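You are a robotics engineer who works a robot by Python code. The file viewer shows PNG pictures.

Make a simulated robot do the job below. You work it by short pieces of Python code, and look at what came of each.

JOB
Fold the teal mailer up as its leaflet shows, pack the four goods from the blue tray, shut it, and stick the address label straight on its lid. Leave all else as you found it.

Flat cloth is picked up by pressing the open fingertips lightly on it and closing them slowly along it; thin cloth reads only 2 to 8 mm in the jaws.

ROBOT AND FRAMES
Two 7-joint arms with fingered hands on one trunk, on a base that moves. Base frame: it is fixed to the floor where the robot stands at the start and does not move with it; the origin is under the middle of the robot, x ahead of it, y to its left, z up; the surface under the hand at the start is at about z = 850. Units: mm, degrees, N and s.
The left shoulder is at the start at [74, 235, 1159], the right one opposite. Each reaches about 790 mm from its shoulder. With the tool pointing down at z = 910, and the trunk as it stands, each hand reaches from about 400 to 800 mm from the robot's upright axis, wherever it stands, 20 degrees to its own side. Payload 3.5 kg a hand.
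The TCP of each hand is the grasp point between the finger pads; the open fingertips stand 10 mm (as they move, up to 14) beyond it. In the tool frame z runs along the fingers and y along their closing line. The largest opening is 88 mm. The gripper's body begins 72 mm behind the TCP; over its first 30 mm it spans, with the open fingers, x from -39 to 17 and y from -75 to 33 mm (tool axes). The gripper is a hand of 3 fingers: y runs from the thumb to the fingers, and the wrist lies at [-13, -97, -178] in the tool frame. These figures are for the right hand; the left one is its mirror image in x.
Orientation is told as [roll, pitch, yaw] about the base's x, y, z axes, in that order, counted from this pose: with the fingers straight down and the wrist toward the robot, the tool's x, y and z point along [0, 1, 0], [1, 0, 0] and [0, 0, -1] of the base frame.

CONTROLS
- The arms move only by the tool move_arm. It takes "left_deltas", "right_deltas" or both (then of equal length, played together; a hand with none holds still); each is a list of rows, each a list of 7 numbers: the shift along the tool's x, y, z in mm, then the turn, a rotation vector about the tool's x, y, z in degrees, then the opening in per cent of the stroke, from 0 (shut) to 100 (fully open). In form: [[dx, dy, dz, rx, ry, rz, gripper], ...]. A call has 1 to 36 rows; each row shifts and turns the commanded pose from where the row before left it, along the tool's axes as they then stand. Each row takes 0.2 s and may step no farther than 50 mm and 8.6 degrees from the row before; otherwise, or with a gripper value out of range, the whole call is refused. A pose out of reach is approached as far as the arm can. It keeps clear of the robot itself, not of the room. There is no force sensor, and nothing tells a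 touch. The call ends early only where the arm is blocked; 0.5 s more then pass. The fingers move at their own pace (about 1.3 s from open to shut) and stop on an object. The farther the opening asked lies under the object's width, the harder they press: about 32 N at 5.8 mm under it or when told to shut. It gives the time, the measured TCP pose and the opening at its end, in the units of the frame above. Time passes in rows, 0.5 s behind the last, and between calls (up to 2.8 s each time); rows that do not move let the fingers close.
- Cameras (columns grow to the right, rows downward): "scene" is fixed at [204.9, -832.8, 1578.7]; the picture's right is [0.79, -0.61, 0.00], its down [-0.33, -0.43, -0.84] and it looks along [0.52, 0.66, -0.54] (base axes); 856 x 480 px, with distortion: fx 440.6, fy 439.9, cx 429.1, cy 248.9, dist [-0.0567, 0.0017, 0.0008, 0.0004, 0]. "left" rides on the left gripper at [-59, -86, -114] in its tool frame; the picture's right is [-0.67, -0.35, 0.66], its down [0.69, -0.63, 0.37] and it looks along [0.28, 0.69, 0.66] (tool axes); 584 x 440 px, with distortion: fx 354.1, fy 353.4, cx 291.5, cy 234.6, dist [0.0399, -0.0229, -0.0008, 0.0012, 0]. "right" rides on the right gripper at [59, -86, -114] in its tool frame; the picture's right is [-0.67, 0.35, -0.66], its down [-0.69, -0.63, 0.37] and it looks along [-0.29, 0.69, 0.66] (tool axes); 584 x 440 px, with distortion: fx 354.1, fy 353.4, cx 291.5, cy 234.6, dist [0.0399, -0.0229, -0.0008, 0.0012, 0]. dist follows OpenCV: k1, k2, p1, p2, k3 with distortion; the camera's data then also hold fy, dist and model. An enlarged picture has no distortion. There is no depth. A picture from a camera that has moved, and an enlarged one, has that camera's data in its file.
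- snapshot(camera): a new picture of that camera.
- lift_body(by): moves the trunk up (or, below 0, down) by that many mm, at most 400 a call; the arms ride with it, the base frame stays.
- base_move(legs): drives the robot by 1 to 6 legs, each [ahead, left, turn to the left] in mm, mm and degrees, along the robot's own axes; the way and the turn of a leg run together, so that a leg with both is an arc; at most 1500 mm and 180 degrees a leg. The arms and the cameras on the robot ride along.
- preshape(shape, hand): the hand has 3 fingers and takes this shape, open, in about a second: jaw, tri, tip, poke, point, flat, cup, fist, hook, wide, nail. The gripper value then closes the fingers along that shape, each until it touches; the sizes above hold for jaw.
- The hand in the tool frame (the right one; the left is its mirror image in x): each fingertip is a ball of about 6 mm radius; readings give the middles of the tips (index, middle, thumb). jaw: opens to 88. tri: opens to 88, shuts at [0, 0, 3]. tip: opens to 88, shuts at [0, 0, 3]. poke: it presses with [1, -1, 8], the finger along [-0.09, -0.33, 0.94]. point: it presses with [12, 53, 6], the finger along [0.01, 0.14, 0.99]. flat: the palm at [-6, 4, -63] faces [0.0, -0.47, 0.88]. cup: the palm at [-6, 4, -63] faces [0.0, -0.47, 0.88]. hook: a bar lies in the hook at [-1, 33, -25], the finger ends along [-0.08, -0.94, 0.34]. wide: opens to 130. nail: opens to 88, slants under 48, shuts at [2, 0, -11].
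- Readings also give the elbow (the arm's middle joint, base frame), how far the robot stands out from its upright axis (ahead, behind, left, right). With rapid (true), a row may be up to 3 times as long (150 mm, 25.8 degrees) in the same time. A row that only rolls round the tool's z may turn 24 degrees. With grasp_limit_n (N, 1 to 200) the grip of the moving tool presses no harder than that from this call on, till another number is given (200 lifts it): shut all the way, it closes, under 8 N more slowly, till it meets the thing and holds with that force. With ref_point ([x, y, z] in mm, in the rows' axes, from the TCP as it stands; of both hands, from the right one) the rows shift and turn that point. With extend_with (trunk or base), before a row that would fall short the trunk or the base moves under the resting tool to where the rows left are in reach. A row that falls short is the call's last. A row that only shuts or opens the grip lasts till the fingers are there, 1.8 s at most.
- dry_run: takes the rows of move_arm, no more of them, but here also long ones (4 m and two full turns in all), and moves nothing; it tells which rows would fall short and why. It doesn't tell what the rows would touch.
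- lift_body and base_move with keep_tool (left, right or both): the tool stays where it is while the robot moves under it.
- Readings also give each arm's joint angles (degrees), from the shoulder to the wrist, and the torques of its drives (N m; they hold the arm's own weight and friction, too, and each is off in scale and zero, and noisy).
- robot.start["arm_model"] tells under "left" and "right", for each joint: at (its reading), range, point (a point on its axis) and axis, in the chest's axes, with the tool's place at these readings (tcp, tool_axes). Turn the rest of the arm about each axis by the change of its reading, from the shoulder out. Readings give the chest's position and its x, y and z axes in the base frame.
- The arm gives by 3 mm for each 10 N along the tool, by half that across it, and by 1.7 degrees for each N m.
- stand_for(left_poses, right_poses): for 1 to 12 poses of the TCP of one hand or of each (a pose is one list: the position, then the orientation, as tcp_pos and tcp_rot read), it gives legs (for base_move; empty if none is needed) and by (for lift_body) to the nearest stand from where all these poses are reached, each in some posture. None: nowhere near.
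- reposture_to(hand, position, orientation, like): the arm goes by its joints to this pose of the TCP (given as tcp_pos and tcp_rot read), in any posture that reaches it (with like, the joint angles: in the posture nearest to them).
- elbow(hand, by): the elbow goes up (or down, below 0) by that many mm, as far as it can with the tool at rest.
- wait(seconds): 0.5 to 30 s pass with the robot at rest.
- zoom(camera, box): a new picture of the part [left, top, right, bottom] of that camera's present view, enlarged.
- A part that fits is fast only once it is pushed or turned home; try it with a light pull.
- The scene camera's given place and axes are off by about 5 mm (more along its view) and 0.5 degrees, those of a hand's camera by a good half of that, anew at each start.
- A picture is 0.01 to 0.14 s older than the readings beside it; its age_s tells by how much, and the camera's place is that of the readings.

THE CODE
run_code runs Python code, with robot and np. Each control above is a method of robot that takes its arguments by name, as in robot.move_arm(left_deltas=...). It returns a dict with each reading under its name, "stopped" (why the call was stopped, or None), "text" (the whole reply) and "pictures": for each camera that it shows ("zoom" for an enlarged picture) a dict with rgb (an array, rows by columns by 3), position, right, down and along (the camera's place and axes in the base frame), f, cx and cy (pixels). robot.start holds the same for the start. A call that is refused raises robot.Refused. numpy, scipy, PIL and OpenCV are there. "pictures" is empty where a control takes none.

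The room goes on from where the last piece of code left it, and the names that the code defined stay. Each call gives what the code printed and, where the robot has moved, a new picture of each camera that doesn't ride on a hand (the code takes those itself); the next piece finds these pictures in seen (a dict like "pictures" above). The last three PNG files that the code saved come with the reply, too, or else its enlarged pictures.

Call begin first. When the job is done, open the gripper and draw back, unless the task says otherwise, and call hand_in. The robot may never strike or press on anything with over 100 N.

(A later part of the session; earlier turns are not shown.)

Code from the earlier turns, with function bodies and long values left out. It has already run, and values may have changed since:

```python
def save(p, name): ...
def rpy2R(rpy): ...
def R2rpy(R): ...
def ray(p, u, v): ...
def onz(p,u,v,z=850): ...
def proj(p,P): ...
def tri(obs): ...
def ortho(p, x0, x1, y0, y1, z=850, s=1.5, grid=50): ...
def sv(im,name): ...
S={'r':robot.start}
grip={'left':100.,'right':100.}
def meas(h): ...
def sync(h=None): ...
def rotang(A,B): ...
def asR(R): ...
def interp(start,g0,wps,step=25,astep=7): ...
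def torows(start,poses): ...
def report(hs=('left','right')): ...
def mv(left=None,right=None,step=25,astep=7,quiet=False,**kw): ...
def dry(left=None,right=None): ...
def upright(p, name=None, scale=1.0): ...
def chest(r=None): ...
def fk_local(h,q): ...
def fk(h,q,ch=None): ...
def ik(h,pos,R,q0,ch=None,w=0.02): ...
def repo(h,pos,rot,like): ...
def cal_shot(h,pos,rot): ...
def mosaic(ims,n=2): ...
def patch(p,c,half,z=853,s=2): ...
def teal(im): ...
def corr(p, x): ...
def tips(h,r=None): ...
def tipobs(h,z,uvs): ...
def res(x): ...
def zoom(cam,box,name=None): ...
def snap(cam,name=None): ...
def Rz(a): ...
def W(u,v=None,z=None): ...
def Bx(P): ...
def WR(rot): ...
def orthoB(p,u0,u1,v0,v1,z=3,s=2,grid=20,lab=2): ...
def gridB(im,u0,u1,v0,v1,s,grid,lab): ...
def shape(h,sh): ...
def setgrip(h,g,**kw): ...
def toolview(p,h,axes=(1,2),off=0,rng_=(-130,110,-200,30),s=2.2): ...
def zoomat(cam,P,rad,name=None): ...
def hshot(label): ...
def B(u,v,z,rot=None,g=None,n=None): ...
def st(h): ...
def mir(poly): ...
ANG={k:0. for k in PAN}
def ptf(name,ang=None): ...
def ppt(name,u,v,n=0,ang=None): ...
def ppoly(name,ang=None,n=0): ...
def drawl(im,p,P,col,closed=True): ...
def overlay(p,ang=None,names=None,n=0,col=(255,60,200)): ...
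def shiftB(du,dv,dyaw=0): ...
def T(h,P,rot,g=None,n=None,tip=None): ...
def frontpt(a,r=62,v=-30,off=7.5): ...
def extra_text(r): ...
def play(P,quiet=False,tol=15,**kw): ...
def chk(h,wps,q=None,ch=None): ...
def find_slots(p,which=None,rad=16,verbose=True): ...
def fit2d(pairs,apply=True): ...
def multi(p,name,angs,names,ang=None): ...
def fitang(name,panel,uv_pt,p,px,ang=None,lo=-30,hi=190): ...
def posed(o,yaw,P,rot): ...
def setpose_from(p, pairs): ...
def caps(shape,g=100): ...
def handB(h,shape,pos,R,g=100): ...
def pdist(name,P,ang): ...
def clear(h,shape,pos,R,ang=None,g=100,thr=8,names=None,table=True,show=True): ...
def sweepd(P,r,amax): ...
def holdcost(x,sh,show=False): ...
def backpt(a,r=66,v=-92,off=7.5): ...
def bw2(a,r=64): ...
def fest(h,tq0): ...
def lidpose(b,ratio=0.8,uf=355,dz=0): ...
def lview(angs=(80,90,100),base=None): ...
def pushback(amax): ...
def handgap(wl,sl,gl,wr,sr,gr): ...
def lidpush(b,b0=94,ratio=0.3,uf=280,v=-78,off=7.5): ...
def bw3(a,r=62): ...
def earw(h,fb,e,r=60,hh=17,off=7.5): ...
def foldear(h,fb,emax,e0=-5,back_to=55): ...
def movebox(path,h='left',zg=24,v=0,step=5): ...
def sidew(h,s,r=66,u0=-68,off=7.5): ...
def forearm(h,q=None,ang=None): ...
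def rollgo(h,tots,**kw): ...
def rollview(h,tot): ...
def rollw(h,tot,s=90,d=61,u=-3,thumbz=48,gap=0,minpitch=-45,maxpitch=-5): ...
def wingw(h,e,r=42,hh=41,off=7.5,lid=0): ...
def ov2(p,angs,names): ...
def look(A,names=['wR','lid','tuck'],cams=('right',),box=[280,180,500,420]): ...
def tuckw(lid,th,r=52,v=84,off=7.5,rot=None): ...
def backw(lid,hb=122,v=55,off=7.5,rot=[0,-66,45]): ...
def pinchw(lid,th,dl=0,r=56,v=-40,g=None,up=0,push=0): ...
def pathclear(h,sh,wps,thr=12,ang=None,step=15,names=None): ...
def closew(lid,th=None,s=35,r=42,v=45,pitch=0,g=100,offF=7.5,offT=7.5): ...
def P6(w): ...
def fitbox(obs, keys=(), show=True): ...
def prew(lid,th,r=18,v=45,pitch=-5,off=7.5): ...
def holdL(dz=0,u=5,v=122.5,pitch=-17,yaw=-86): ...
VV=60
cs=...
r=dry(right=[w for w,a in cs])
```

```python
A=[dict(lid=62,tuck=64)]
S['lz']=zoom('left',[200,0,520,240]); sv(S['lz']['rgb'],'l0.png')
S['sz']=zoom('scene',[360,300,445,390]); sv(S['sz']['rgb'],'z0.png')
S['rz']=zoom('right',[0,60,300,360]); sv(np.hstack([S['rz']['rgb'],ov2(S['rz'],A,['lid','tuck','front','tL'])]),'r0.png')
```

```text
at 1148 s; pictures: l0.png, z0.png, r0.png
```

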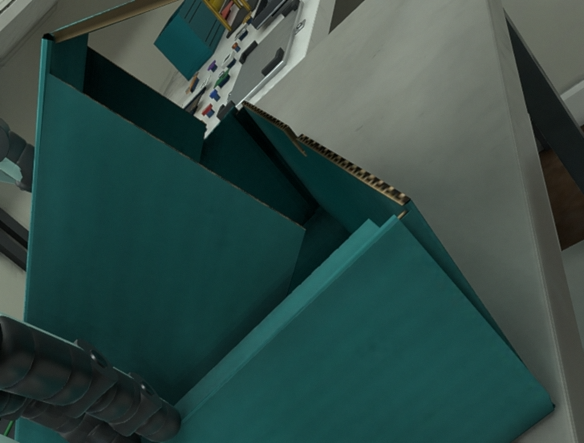

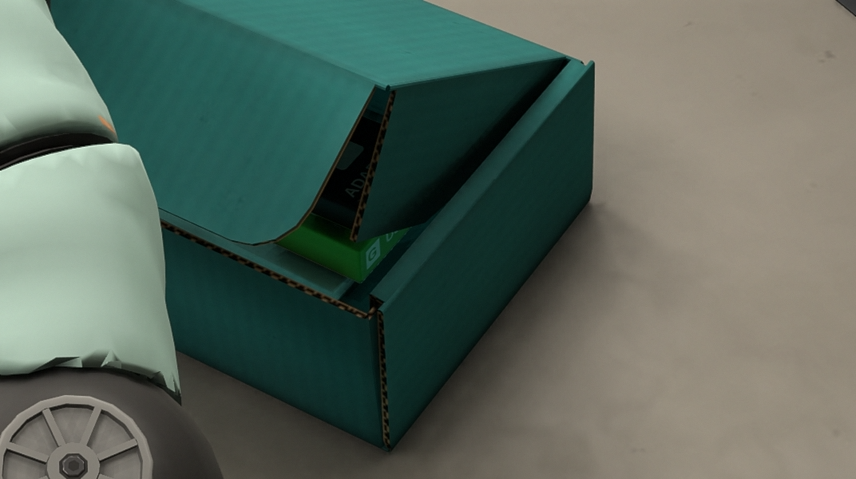

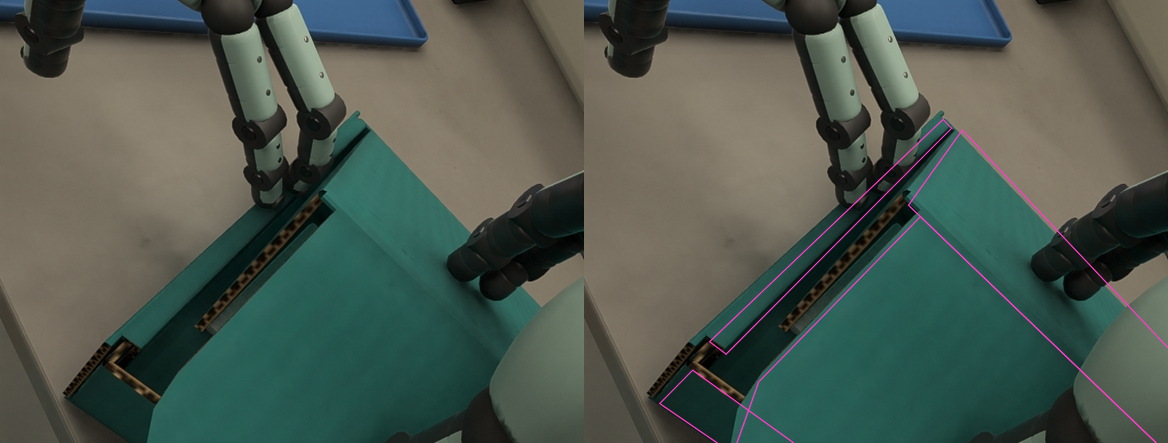

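```python
ANG.update(lid=62)
obs=[(S['lz'],(-80.5,124,0),(553,407)),(S['lz'],(-80.5,123,81),(402,214)),(S['lz'],('front',-157,120,0),(409,201)),(S['lz'],('front',-157,-120,0),(243,102)),(S['lz'],('lid',313.5,112,0),(48,38)),(S['lz'],('wL',282,181,0),(305,229)),
(S['sz'],(-80.5,-124,0),(388,450)),(S['sz'],(80.5,-124,0),(591,200)),(S['sz'],(-80.5,-123,81),(381,310)),(S['sz'],(80.5,-123,81),(593,62)),(S['sz'],('front',-157,-120,0),(372,316)),(S['sz'],('lid',313.5,-112,0),(389,88)),(S['sz'],('wR',282,-181,0),(354,239)),(S['sz'],('tuck',387,-86,0),(252,245)),
(S['rz'],(-80.5,124,0),(63,396)),(S['rz'],('front',-157,120,0),(108,363)),(S['rz'],('lid',313.5,112,0),(323,193)),(S['rz'],('wL',282,181,0),(199,329)),(S['rz'],(80.5,123,81),(358,113)),(S['rz'],('lid',157.5,112,0),(370,129)),(S['rz'],('tuck',387,86,0),(149,432))]
fitbox(obs,['front','back','lid','tuck','wL','wR'])
st('right'); st('left')
```

```text
fit [-1.2  2.8 -0.1 85.5 91.3 55.5 83.2 94.5 98.5] res mm [[1.9, 3.7], [-2.7, 3.5], [-0.5, 3.6], [-0.1, 2.7], [-1.2, 1.4], [-1.4, 0.6], [-0.5, 2.2], [-0.8, -0.2], [-1.7, -0.3], [-1.6, -1.1], [-3.4, 0.6], [-1.8, -0.9], [-0.6, 0.9], [2.4, 3.0], [-3.7, -0.0], [-3.2, 0.0], [-0.9, -0.2], [-0.8, 0.7], [-0.3, -1.4], [-0.6, 0.8], [12.7, 9.8]] {'o': array([ 548.4, -180.1,  850. ]), 'yaw': np.float64(22.246319484041216)}
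right tcpB [-55.6  58.1 152.5] cmd [-54.6  56.9 151. ] tipsB [[-18.7, 63.1, 149.8], [-14.6, 49.1, 149.7], [-94.3, 58.8, 147.3]] w 74.0 tq [12.7, 1.33, 5.97, 1.69, -0.18, 0.12, 0.09]
left tcpB [  0.3 166.8  72.7] cmd [ -0.5 167.4  63.9] tipsB [[-1.2, 123.0, 84.1], [12.5, 119.8, 86.2], [-2.6, 215.0, 54.0]] w 85.4 tq [2.75, 6.4, 0.28, -0.91, -1.06, -2.43, -0.16]
at 1148 s; pictures: none, as the robot has not moved
```

```python
ANG.update(lid=60,tuck=64,back=88)
fitbox(obs[:-1],['front','back','lid','tuck','wL','wR'])
sv(overlay(S['lz'],names=['lid','tuck','front','tL','wL']),'l0.png'); sv(overlay(S['sz'],names=['lid','tuck','front','tR','wR','back']),'z0.png'); sv(overlay(S['rz'],names=['lid','tuck','front','tL','wL']),'r0.png')
```

```text
fit [ 0.5 -1.4  0.3 85.4 91.  55.7 74.9 93.  99.9] res mm [[1.4, 2.1], [-2.8, 2.4], [-0.6, 2.5], [-0.8, 2.9], [-1.3, 1.1], [-1.3, 0.3], [1.5, 2.6], [0.4, -0.2], [0.2, 0.1], [-0.4, -1.1], [-1.6, 1.1], [0.2, -1.2], [0.1, -0.1], [-0.6, 2.4], [-2.4, 2.2], [-2.0, 2.1], [0.6, 0.9], [-0.9, 0.8], [0.2, -0.3], [0.1, 1.7]] {'o': array([ 548.8, -181.5,  850. ]), 'yaw': np.float64(22.5297077976576)}
at 1148 s; pictures: l0.png, z0.png, r0.png
```

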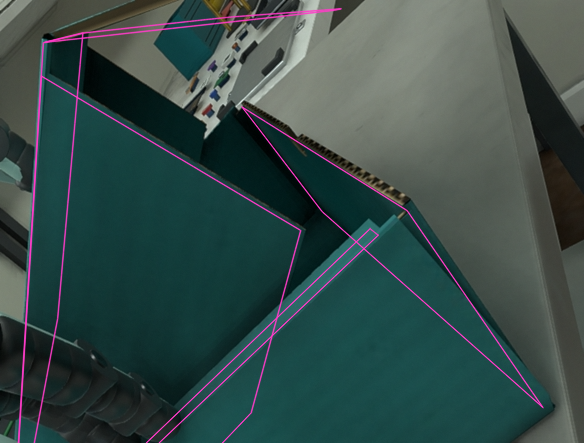

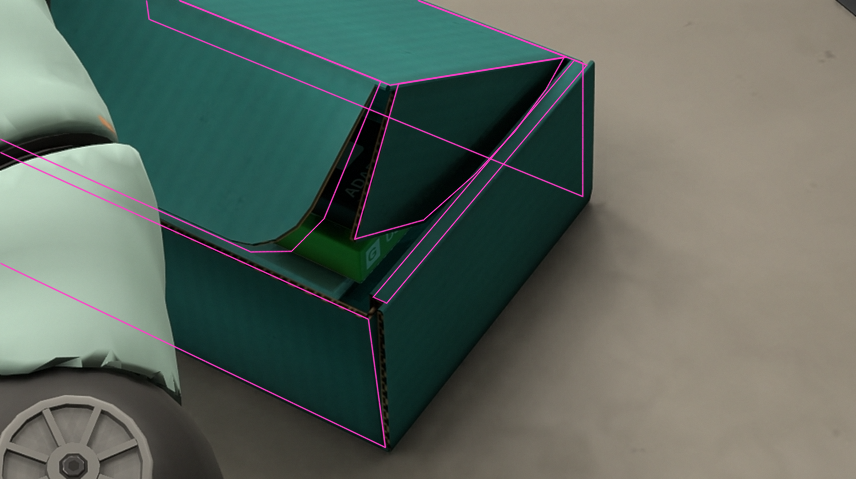

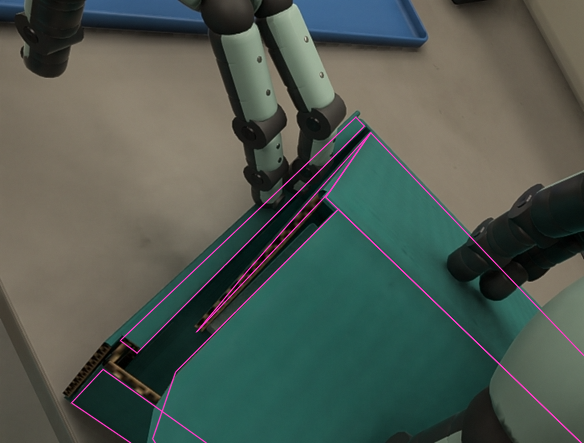

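```python
ANG.update(back=89,lid=59,tuck=66)
mv(right=[closew(59,66,v=VV)[0],closew(59,74,v=VV)[0],closew(59.5,82,v=VV)[0],closew(60,90,v=VV)[0]],step=3,astep=2)
st('right'); st('left')
def look2(A):
    S['lz']=zoom('left',[200,0,520,240]); sv(ov2(S['lz'],A,['lid','tuck','front']),'l0.png')
    S['sz']=zoom('scene',[360,300,445,390]); sv(ov2(S['sz'],A,['lid','tuck','front']),'z0.png')
    S['right']=snap('right'); sv(S['right']['rgb'],'r0.png')
look2([dict(lid=60,tuck=88)])
```

```text
right pos [ 476.6 -147.   991.9] rot [  0.  -18.5  22.7] w 54.0 err [-1.8 -1.2  0.6] 0.2 deg J [  69.   37.  -52.  124.   59. -100.   91.]
right tcpB [-53.5  59.5 141.9] cmd [-51.4  60.  141.3] tipsB [[-24.2, 64.4, 147.5], [-21.8, 50.6, 147.6], [-84.7, 59.5, 128.6]] w 54.0 tq [10.83, 1.72, 5.76, 1.56, -0.43, -0.1, 0.08]
left tcpB [  1.1 168.3  72.7] cmd [  0.4 168.9  63.9] tipsB [[-0.4, 124.5, 84.1], [13.2, 121.3, 86.2], [-1.9, 216.5, 54.0]] w 85.4 tq [3.29, 5.86, -0.06, -0.51, -0.96, -2.41, -0.21]
at 1150 s; pictures: scene, l0.png, z0.png, r0.png
```

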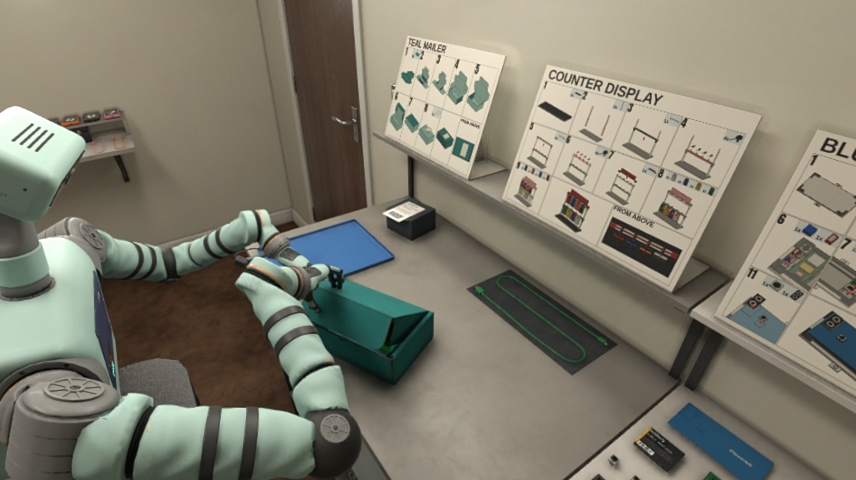

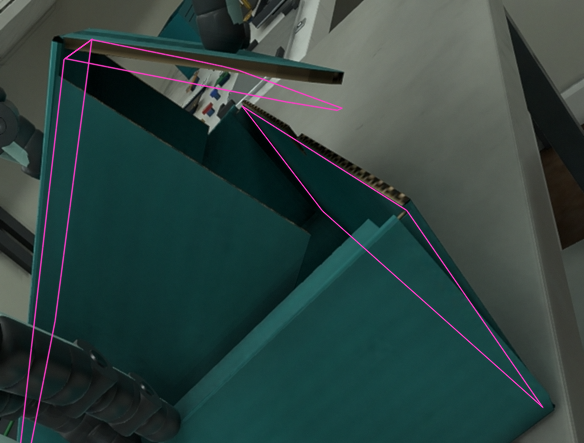

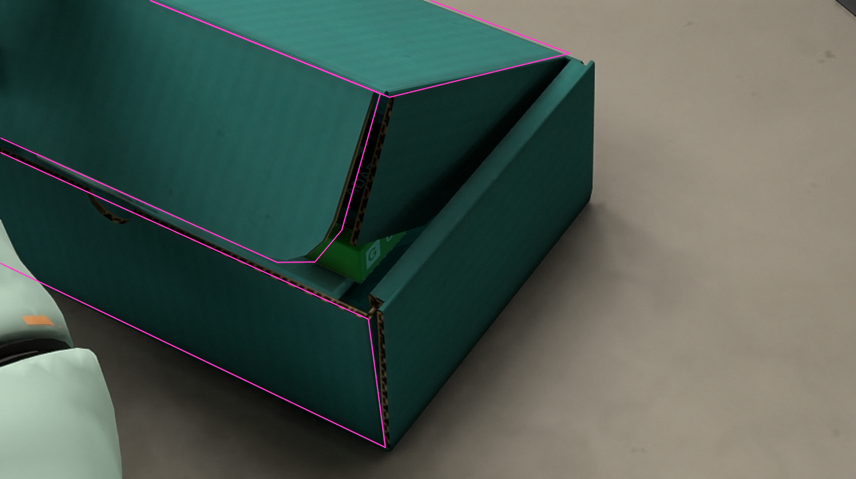

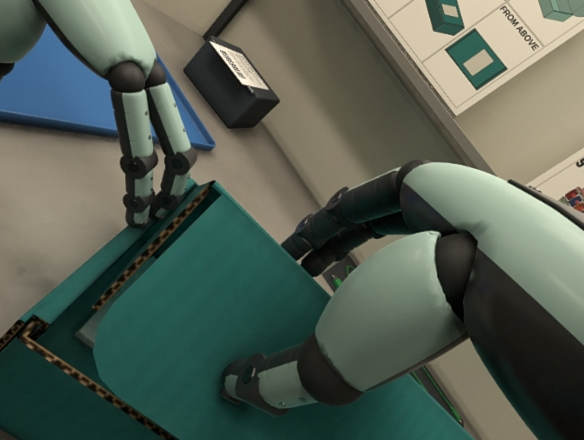

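```python
def onv(p,px,py,v):
    a=Bx(onz(p,px,py,700.)); c=Bx(p['position']); d=a-c
    # make sure the ray points the camera's way
    return c+d*(v-c[1])/d[1]
def prof(p,crease,tip,wall=(409,201),wing=None):
    C=onv(p,*crease,112)[[0,2]]; Tt=onv(p,*tip,86)[[0,2]]; F=onv(p,*wall,120)[[0,2]]
    zH=81.5; H=np.array([C[0]+np.sqrt(156**2-(C[1]-zH)**2),zH])
    a=C-H; b=Tt-C; th=np.degrees(np.arccos(a@b/np.linalg.norm(a)/np.linalg.norm(b)))
    print('crease',C.round(1),'tip',Tt.round(1),'wall',F.round(1),'hinge',H.round(1),'len',np.linalg.norm(b).round(1),'theta %.1f open %.1f'%(th,np.degrees(np.arcsin((C[1]-zH)/156))),'Rtip %.1f Rwall %.1f'%(np.linalg.norm(Tt-H),np.linalg.norm(F-H)))
prof(S['lz'],(59,40),(340,77))
print(Bx(S['lz']['position']))
```

```text
crease [-55.5 163.3] tip [-97.8 104.8] wall [-86.9  80.5] hinge [77.3 81.5] len 72.2 theta 85.8 open 31.6 Rtip 176.7 Rwall 164.3
[-65.7 279.4 156.7]
at 1150 s; pictures: none, as the robot has not moved
```

```python
mv(right=[closew(60.5,96,v=VV)[0],closew(62,102,v=VV)[0]],step=2,astep=2)
st('right'); st('left')
look2([])
```

```text
right pos [ 477.7 -146.2  986.8] rot [ -0.1 -27.3  22.5] w 50.4 err [-1.9 -0.9  2.7] 0.2 deg J [ 63.  38. -54. 128.  43. -94.  90.]
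right tcpB [-52.2  59.9 136.8] cmd [-50.   60.  134.1] tipsB [[-25.3, 64.9, 146.7], [-22.7, 50.8, 147.5], [-79.3, 58.7, 119.2]] w 50.4 tq [10.67, 1.23, 5.27, 1.76, -0.55, 0.06, 0.08]
left tcpB [  1.1 168.1  72.7] cmd [  0.4 168.9  63.9] tipsB [[-0.4, 124.2, 84.0], [13.3, 121.0, 86.1], [-1.8, 216.3, 54.1]] w 85.4 tq [3.15, 6.41, 0.13, -0.64, -0.9, -2.37, -0.16]
at 1152 s; pictures: scene, l0.png, z0.png, r0.png
```

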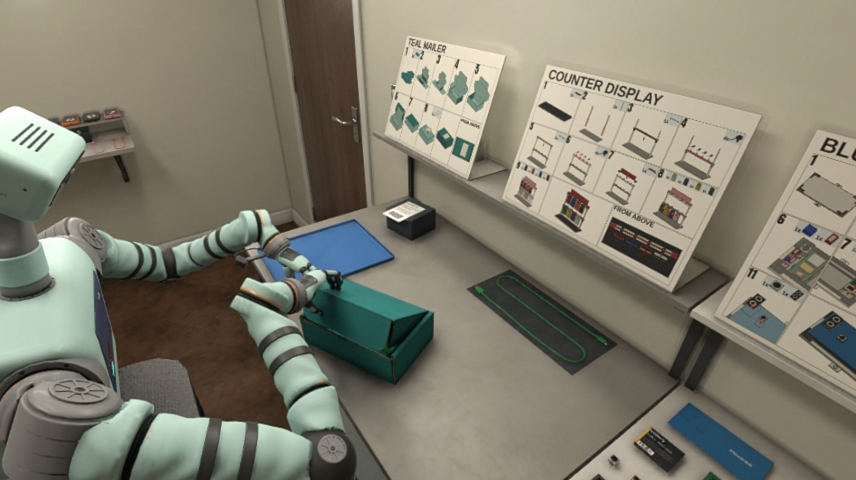

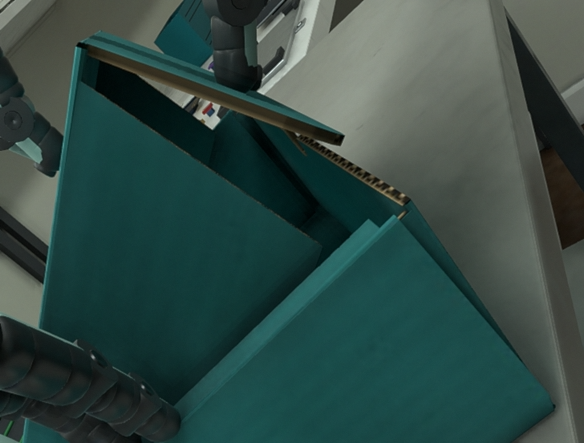

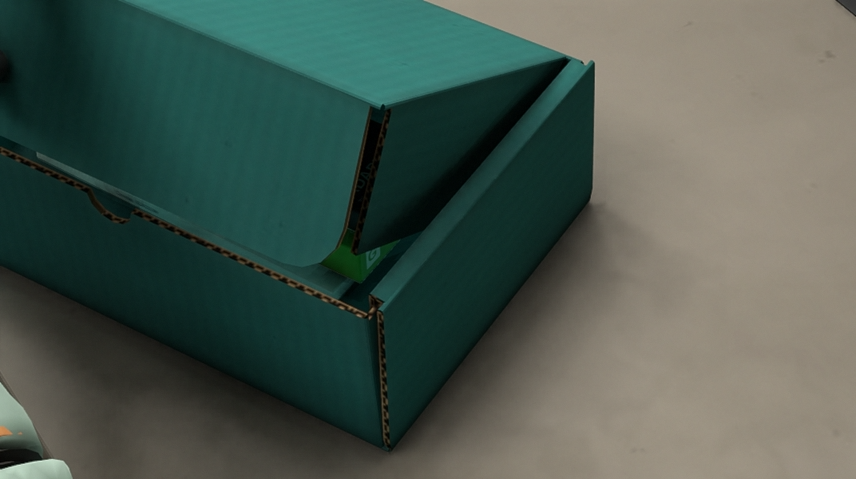

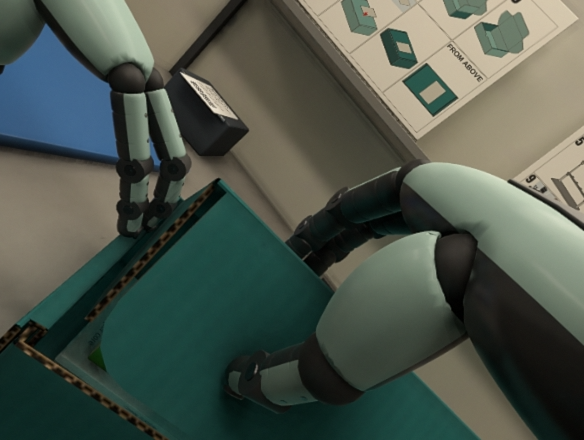

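```python
prof(S['lz'],(83,46),(339,139))
```

```text
crease [-58.2 158.7] tip [-88.  93.] wall [-86.9  80.5] hinge [77.3 81.5] len 72.1 theta 95.3 open 29.7 Rtip 165.7 Rwall 164.2
at 1152 s; pictures: none, as the robot has not moved
```

```python
mv(right=[closew(63,108,v=VV)[0]],step=2,astep=2)
st('right')
look2([])
```

```text
right pos [ 479.6 -146.2  982.2] rot [ -0.2 -31.6  22.8] w 48.7 err [-0.9 -1.3  1.4] 0.2 deg J [ 60.  38. -55. 128.  34. -90.  90.]
right tcpB [-50.4  59.1 132.2] cmd [-49.1  60.  130.8] tipsB [[-25.3, 63.9, 144.1], [-21.8, 50.3, 145.1], [-75.5, 59.5, 113.3]] w 48.7 tq [10.58, 1.04, 5.38, 1.72, -0.63, 0.01, 0.04]
at 1153 s; pictures: scene, l0.png, z0.png, r0.png
```

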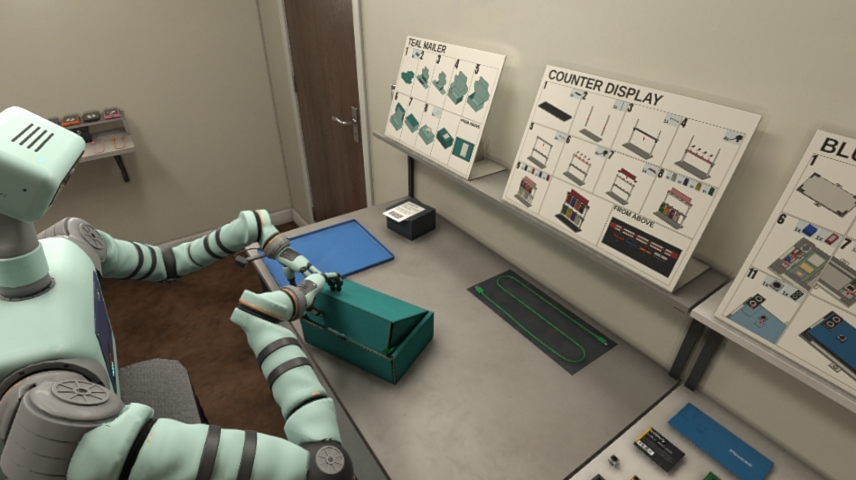

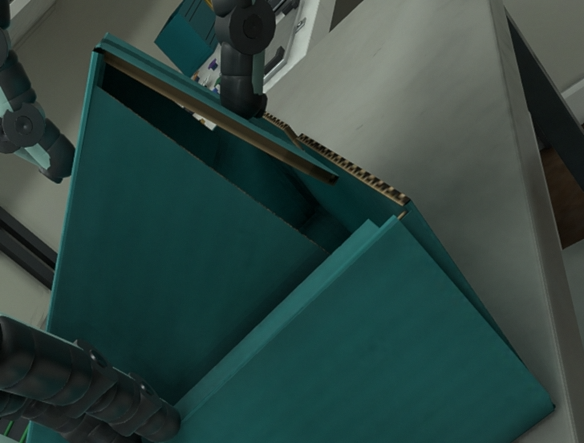

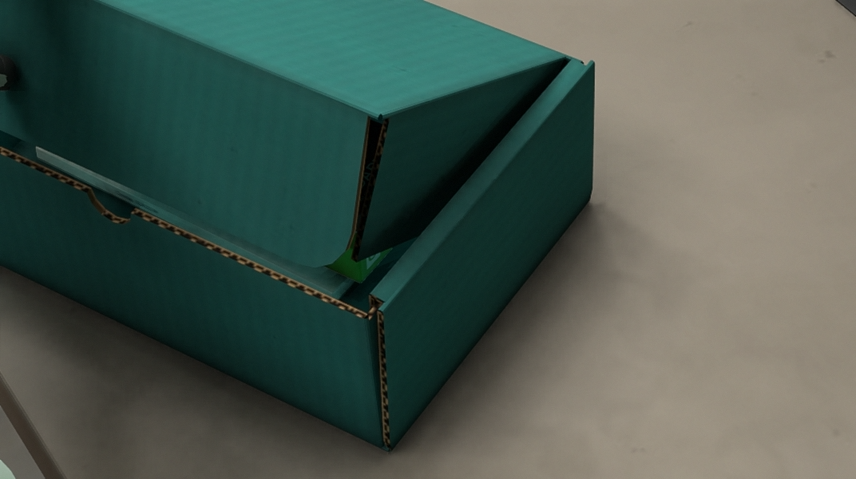

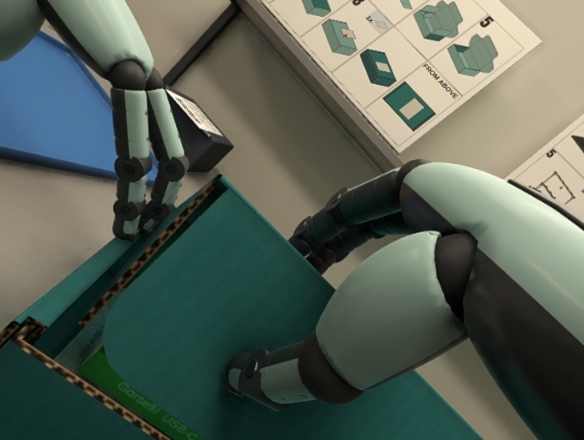

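```python
prof(S['lz'],(98,50),(334,180))
g=grip['right']
ws=[closew(l,108,v=VV)[0] for l in (66,69,71)]
for w in ws: clear('right','jaw',w[0],w[1],g=w[2],thr=15,names=['front'])
mv(right=[(w[0],w[1],g) for w in ws],step=3,astep=2)
st('right')
look2([])
```

```text
crease [-59.9 155.8] tip [-80.   85.6] wall [-86.9  80.5] hinge [77.3 81.5] len 73.1 theta 102.4 open 28.5 Rtip 157.4 Rwall 164.2
    
    th3-front 14
    th3-front 9
right pos [ 473.8 -148.   964.3] rot [  0.1 -39.7  22.6] w 43.7 err [-1.3 -0.9  2. ] 0.2 deg J [ 54.  39. -59. 129.  16. -82.  91.]
right tcpB [-56.4  59.7 114.3] cmd [-54.9  60.  112.3] tipsB [[-34.4, 65.3, 128.2], [-32.1, 50.5, 129.9], [-78.7, 60.2, 92.1]] w 43.7 tq [9.67, 1.14, 4.76, 2.86, -0.14, 0.17, 0.08]
at 1155 s; pictures: scene, l0.png, z0.png, r0.png
```

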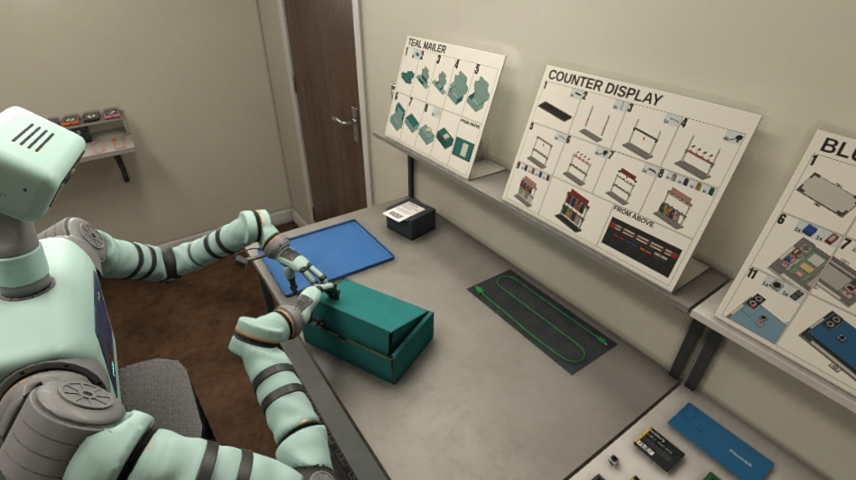

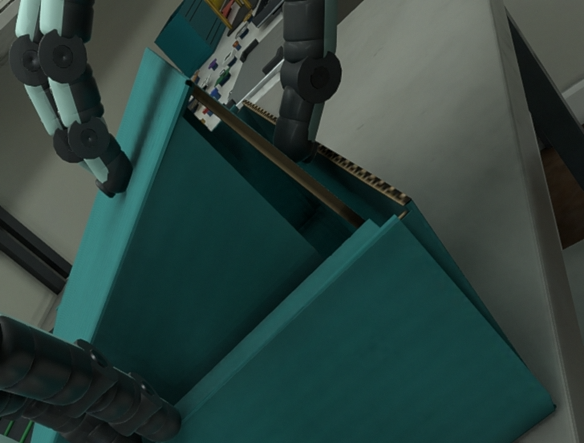

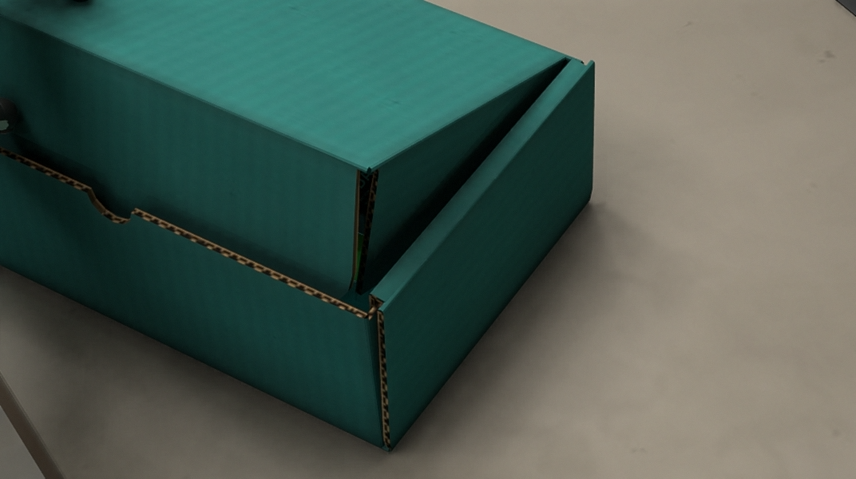

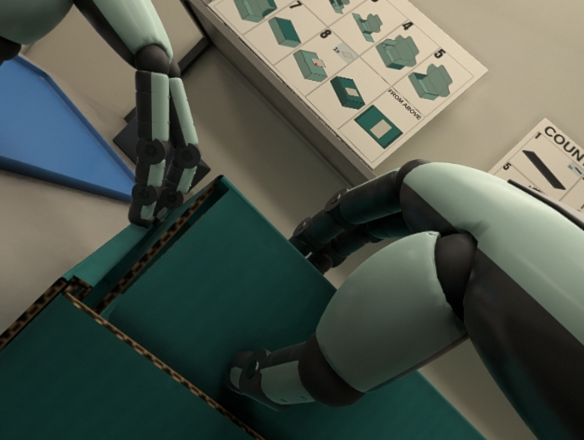

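```python
ws=[closew(71,s=35,v=VV,pitch=p_,g=g_)[0] for p_,g_ in ((-36,58),(-31,66),(-26,76),(-20,86),(-15,94),(-12,100))]
mv(right=[(w[0],w[1],w[2],2) for w in ws],step=4,astep=3)
st('right')
S['sz']=zoom('scene',[360,300,445,390],'z1.png')
ws=[closew(l,s=33,v=VV,pitch=-12,g=100)[0] for l in (75,80,85)]
for w in ws: clear('right','jaw',w[0],w[1],thr=15,names=['front'])
mv(right=ws,step=4,astep=3)
st('right'); tq0R=np.array(S['r']['right_joint torques'])
S['lz']=zoom('left',[200,0,520,240],'l0.png'); S['sz']=zoom('scene',[360,300,445,390],'z0.png')
```

```text
right pos [ 452.7 -155.4  972.9] rot [  0.1 -12.1  22.7] w 81.9 err [0.6 1.3 1.8] 0.2 deg J [  66.   37.  -51.  126.   66. -106.   93.]
right tcpB [-78.8  60.9 122.9] cmd [-79.8  60.  121.1] tipsB [[-32.0, 66.2, 129.9], [-29.6, 51.8, 130.4], [-127.2, 61.5, 110.7]] w 81.9 tq [11.78, 1.08, 5.9, 1.85, -0.2, 0.11, 0.11]
    
    
    
right pos [ 443.3 -160.2  943.5] rot [  0.  -12.3  22.7] w 81.1 err [0.8 0.5 0.6] 0.3 deg J [  62.   38.  -53.  128.   60. -103.   92.]
right tcpB [-89.3  60.1  93.5] cmd [-90.2  60.   92.9] tipsB [[-40.4, 65.9, 101.8], [-40.2, 51.0, 101.2], [-137.7, 60.7, 81.1]] w 81.1 tq [10.41, 0.54, 5.18, 2.43, 0.01, 0.14, 0.13]
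at 1160 s; pictures: scene, z1.png, l0.png, z0.png
```

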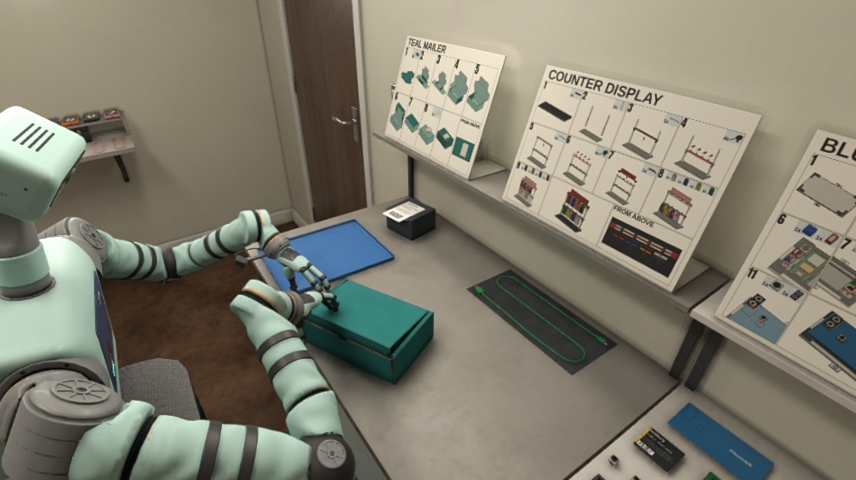

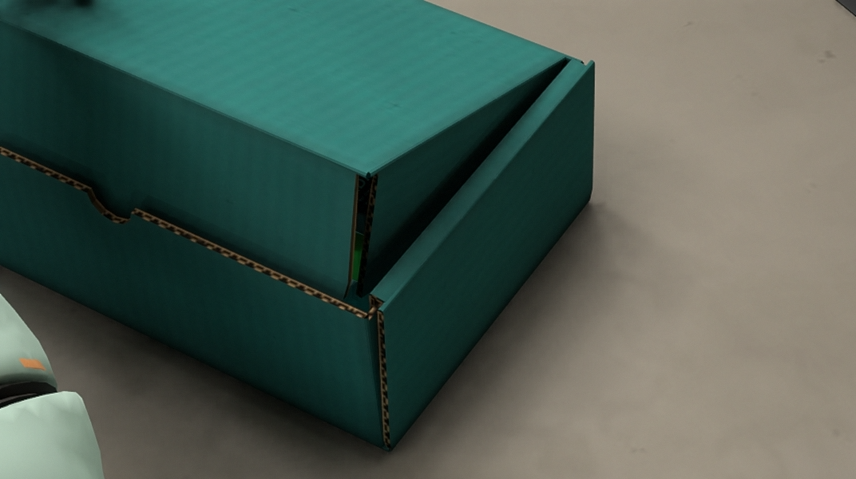

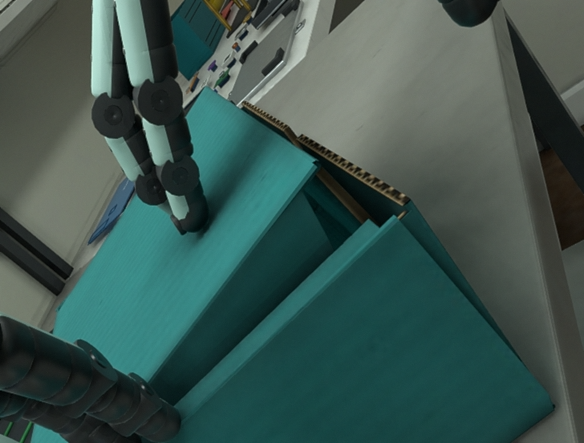

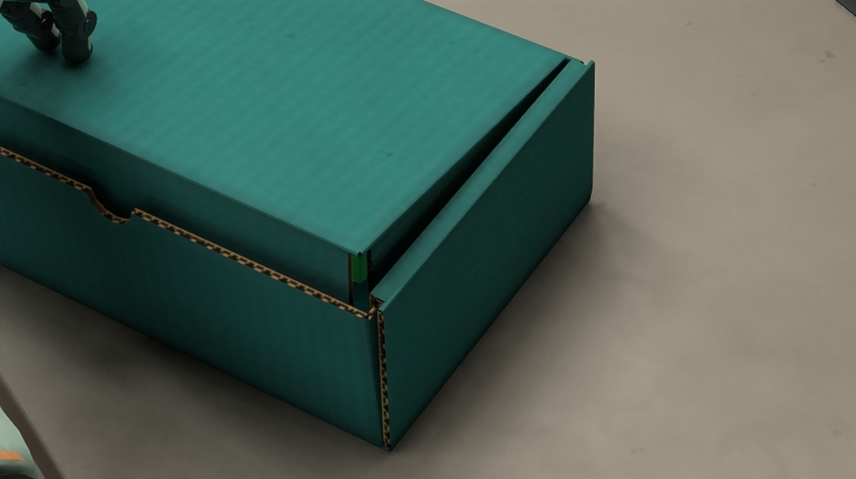

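```python
mv(right=[closew(l,s=33,v=VV,pitch=-12,g=100)[0] for l in (88,91)],step=3,astep=3)
st('right'); print(fest('right',tq0R).round(1))
mv(right=[closew(l,s=33,v=VV,pitch=-12,g=100)[0] for l in (93,95.5)],step=2,astep=3)
st('right'); print(fest('right',tq0R).round(1))
r=robot.wait(seconds=2); S['r']=r
st('right'); print(fest('right',tq0R).round(1))
S['lz']=zoom('left',[200,0,520,240],'l0.png'); S['sz']=zoom('scene',[360,300,445,390],'z0.png'); S['szP']=S['sz']
```

```text
right pos [ 439.9 -160.3  932.2] rot [  0.1 -12.3  22.8] w 84.6 err [-1.2  0.9  2.1] 0.4 deg J [  60.   38.  -54.  128.   57. -102.   92.]
right tcpB [-92.5  61.3  82.2] cmd [-91.7  60.   80.1] tipsB [[-45.1, 67.4, 91.1], [-43.3, 52.3, 89.9], [-140.8, 61.8, 69.8]] w 84.6 tq [10.23, 1.37, 4.84, 2.57, -0.02, 0.02, 0.09]
[ 1.5  2.4 -0.4]
right pos [ 439.6 -162.   924.5] rot [  0.1 -12.8  22.7] w 84.8 err [-1.4 -0.7  4. ] 0.8 deg J [  59.   38.  -55.  128.   55. -100.   91.]
right tcpB [-93.4  59.9  74.5] cmd [-91.9  60.   70.5] tipsB [[-46.1, 65.9, 83.8], [-44.4, 50.7, 82.6], [-141.7, 60.4, 61.7]] w 84.8 tq [7.9, 1.18, 3.32, 0.63, 0.44, 0.08, 0.08]
[-2.3 -0.4  7.2]
right tcpB [-93.2  60.1  74.8] cmd [-91.9  60.   70.5] tipsB [[-45.9, 66.2, 84.3], [-44.2, 51.0, 83.1], [-141.4, 60.6, 61.8]] w 85.3 tq [7.97, 2.2, 3.17, 1.15, 0.62, -0.15, 0.18]
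[0.6 3.2 5.4]
at 1168 s; pictures: scene, l0.png, z0.png
```

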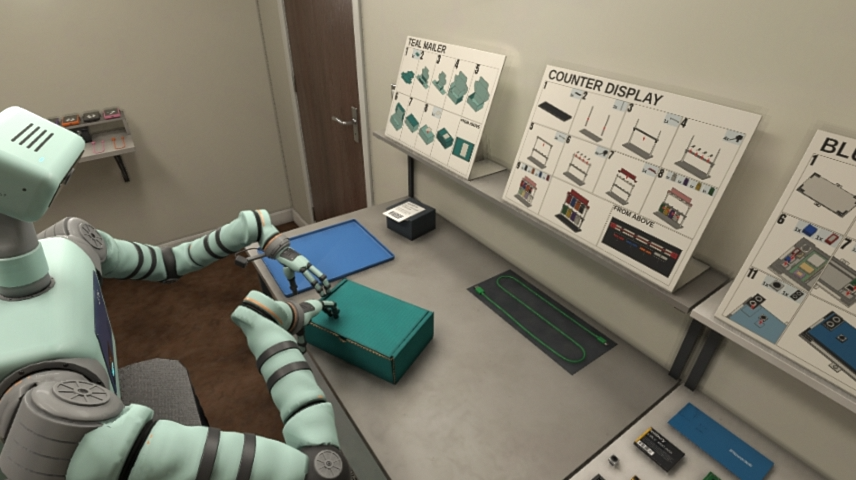

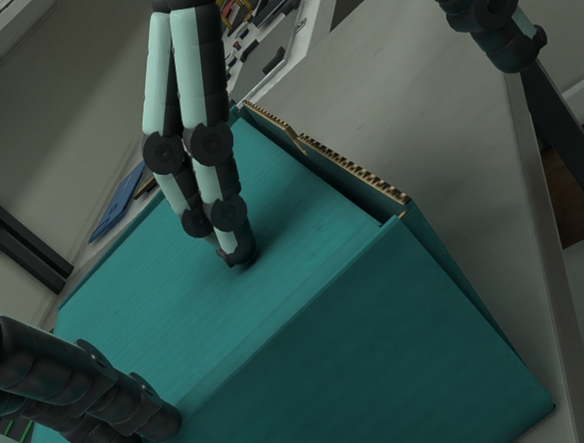

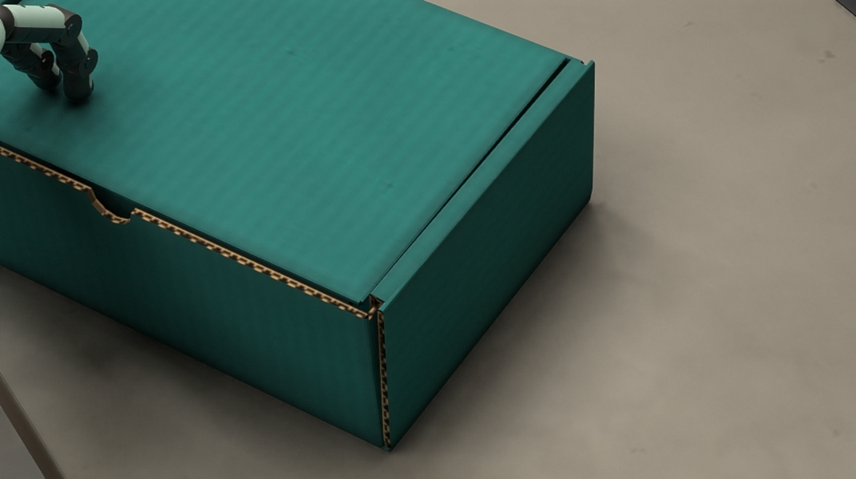

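```python
mv(right=[closew(l,s=33,v=VV,pitch=-12,g=100)[0] for l in (92,89,85,80)],step=3,astep=3)
r=robot.wait(seconds=3); S['r']=r
st('right')
S['lz']=zoom('left',[200,0,520,240],'l0.png'); S['sz']=zoom('scene',[360,300,445,390],'z0.png')
```

```text
right pos [ 444.6 -158.6  955.6] rot [  0.  -12.2  22.8] w 85.2 err [0.  1.2 2.1] 0.3 deg J [  63.   37.  -52.  128.   62. -105.   93.]
right tcpB [-87.4  61.2 105.4] cmd [-88.   60.  103.5] tipsB [[-40.1, 67.2, 114.2], [-37.6, 51.5, 112.7], [-135.8, 61.7, 93.1]] w 85.2 tq [11.08, 1.46, 5.9, 2.42, -0.3, 0.11, 0.1]
at 1173 s; pictures: scene, l0.png, z0.png
```

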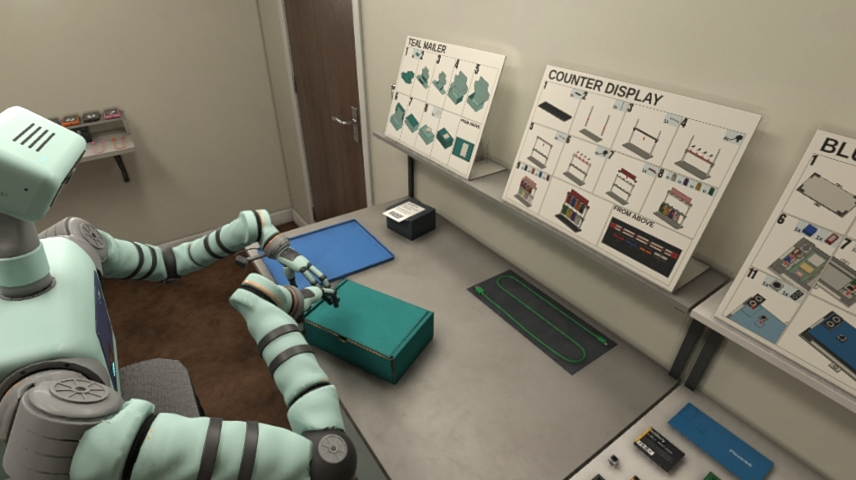

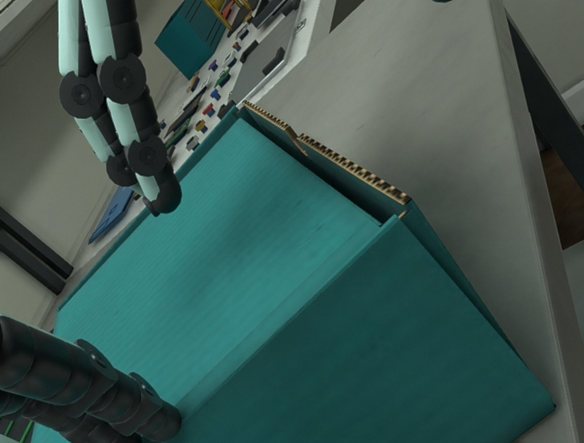

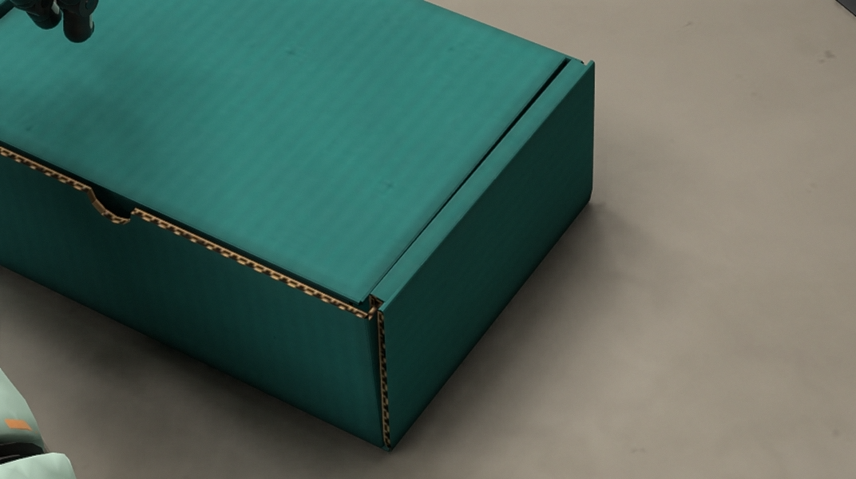

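```python
mv(left=[holdL(-3),holdL(10)],step=4)
pl=[holdL(60),(np.array([560,40,1080.]),[0,-25,-20],100)]
pr=[B(-90,20,190,[0,-12,0],100),(np.array([430,-400,1080.]),[0,-10,30],100)]
r=dry(left=pl,right=pr)
if 'every row' in r['text']: mv(left=pl,right=pr)
S['left']=snap('left','l0.png')
S['sl']=zoom('scene',[375,185,445,250],'z1.png')
S['sb']=zoom('scene',[290,270,450,400],'z0.png')
```

```text
left pos [482.7 -24.4 936.3] rot [ -0.2 -17.2 -63.5] w 87.6 err [-0.5 -0.2 -0.6] 0.3 deg J [ 34.  45. -15. 118.  93. -79.   9.]
every row is in reach
left fingertips at the last pose, as now bent (base frame): [[601.0, 20.0, 1099.0], [607.0, 33.0, 1099.0], [518.0, 56.0, 1058.0]]
right fingertips at the last pose, as now bent (base frame): [[469.0, -371.0, 1088.0], [478.0, -383.0, 1087.0], [388.0, -424.0, 1071.0]]
left pos [ 561.3   39.1 1079.4] rot [  0.3 -25.1 -20.2] w 87.6 err [ 1.3 -0.9 -0.6] 0.3 deg J [ 49.  52. -12. 123.  71. -94.  62.]
right pos [ 428.4 -399.5 1081.5] rot [ -0.2 -10.2  29.9] w 85.2 err [-1.6  0.5  1.5] 0.3 deg J [ 40.  78.  -2. 127. 109. -86.  44.]
at 1180 s; pictures: scene, l0.png, z1.png, z0.png
```

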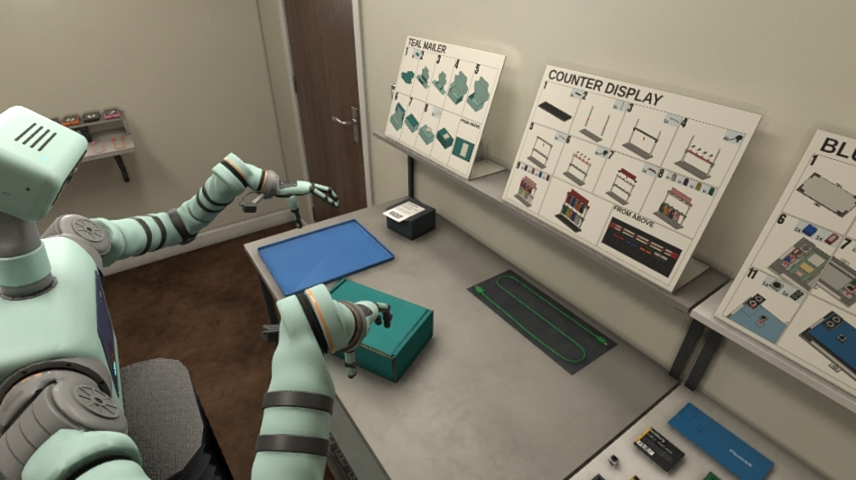

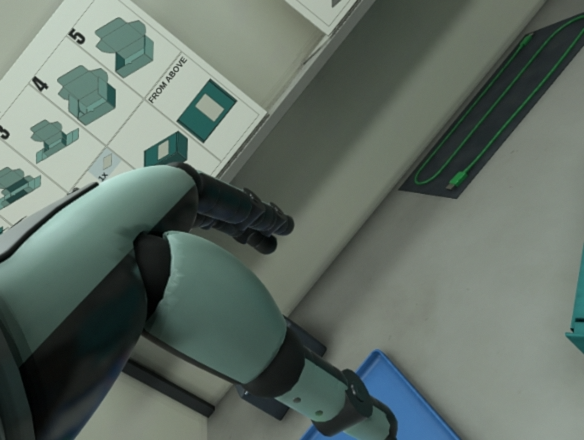

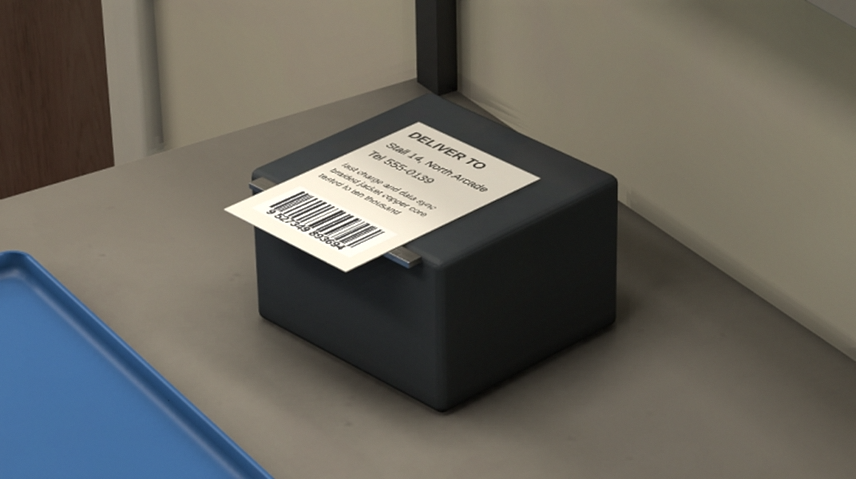

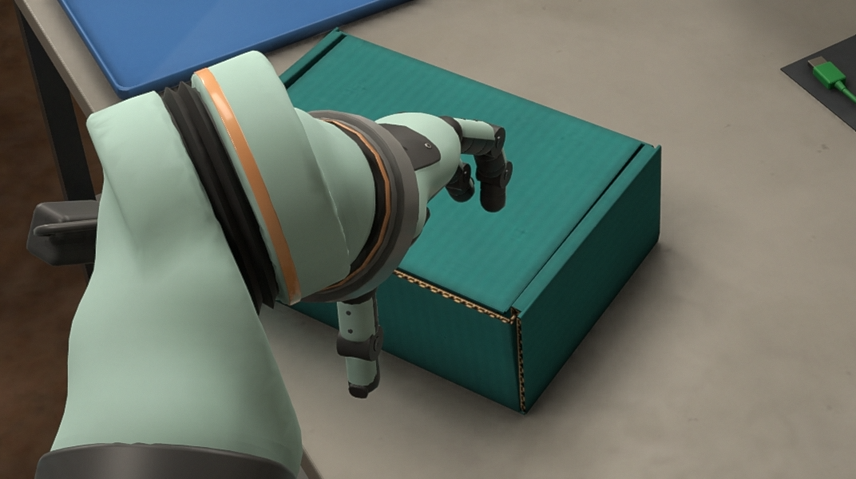

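```python
pl=[(np.array([590,130,1080.]),[0,8,18],100)]
r=dry(left=pl)
if 'every row' in r['text']: mv(left=pl)
S['left']=snap('left','l0.png'); S['right']=snap('right','r0.png')
```

```text
every row is in reach
left fingertips at the last pose, as now bent (base frame): [[638.0, 140.0, 1072.0], [635.0, 154.0, 1071.0], [543.0, 115.0, 1086.0]]
left pos [ 590.6  128.4 1080.6] rot [ 0.   8.1 18.1] w 87.6 err [ 0.6 -1.6  0.6] 0.1 deg J [  75.   61.  -33.   93.  107. -132.  105.]
at 1182 s; pictures: scene, l0.png, r0.png
```

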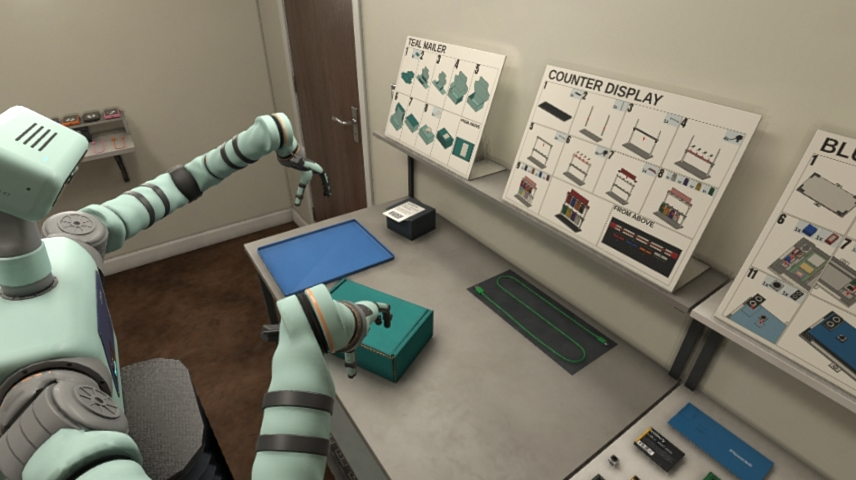

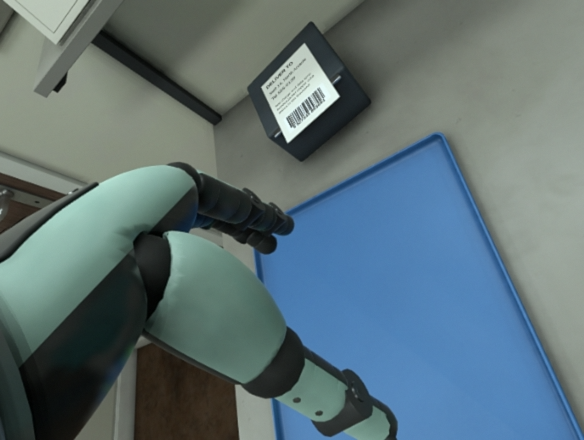

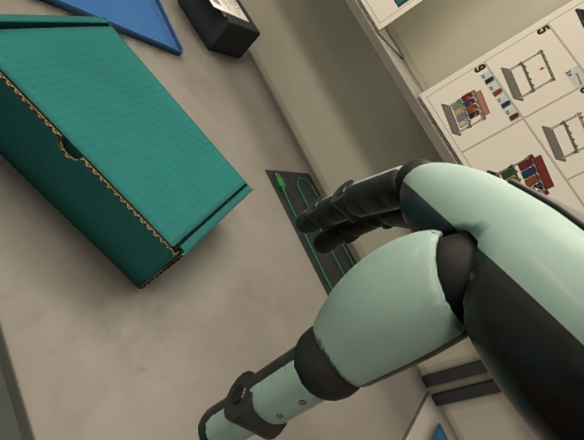

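```python
S['ll']=zoom('left',[230,15,390,170],'l0.png')
S['sl']=zoom('scene',[380,192,442,244],'z1.png')
```

```text
at 1182 s; pictures: l0.png, z1.png
```

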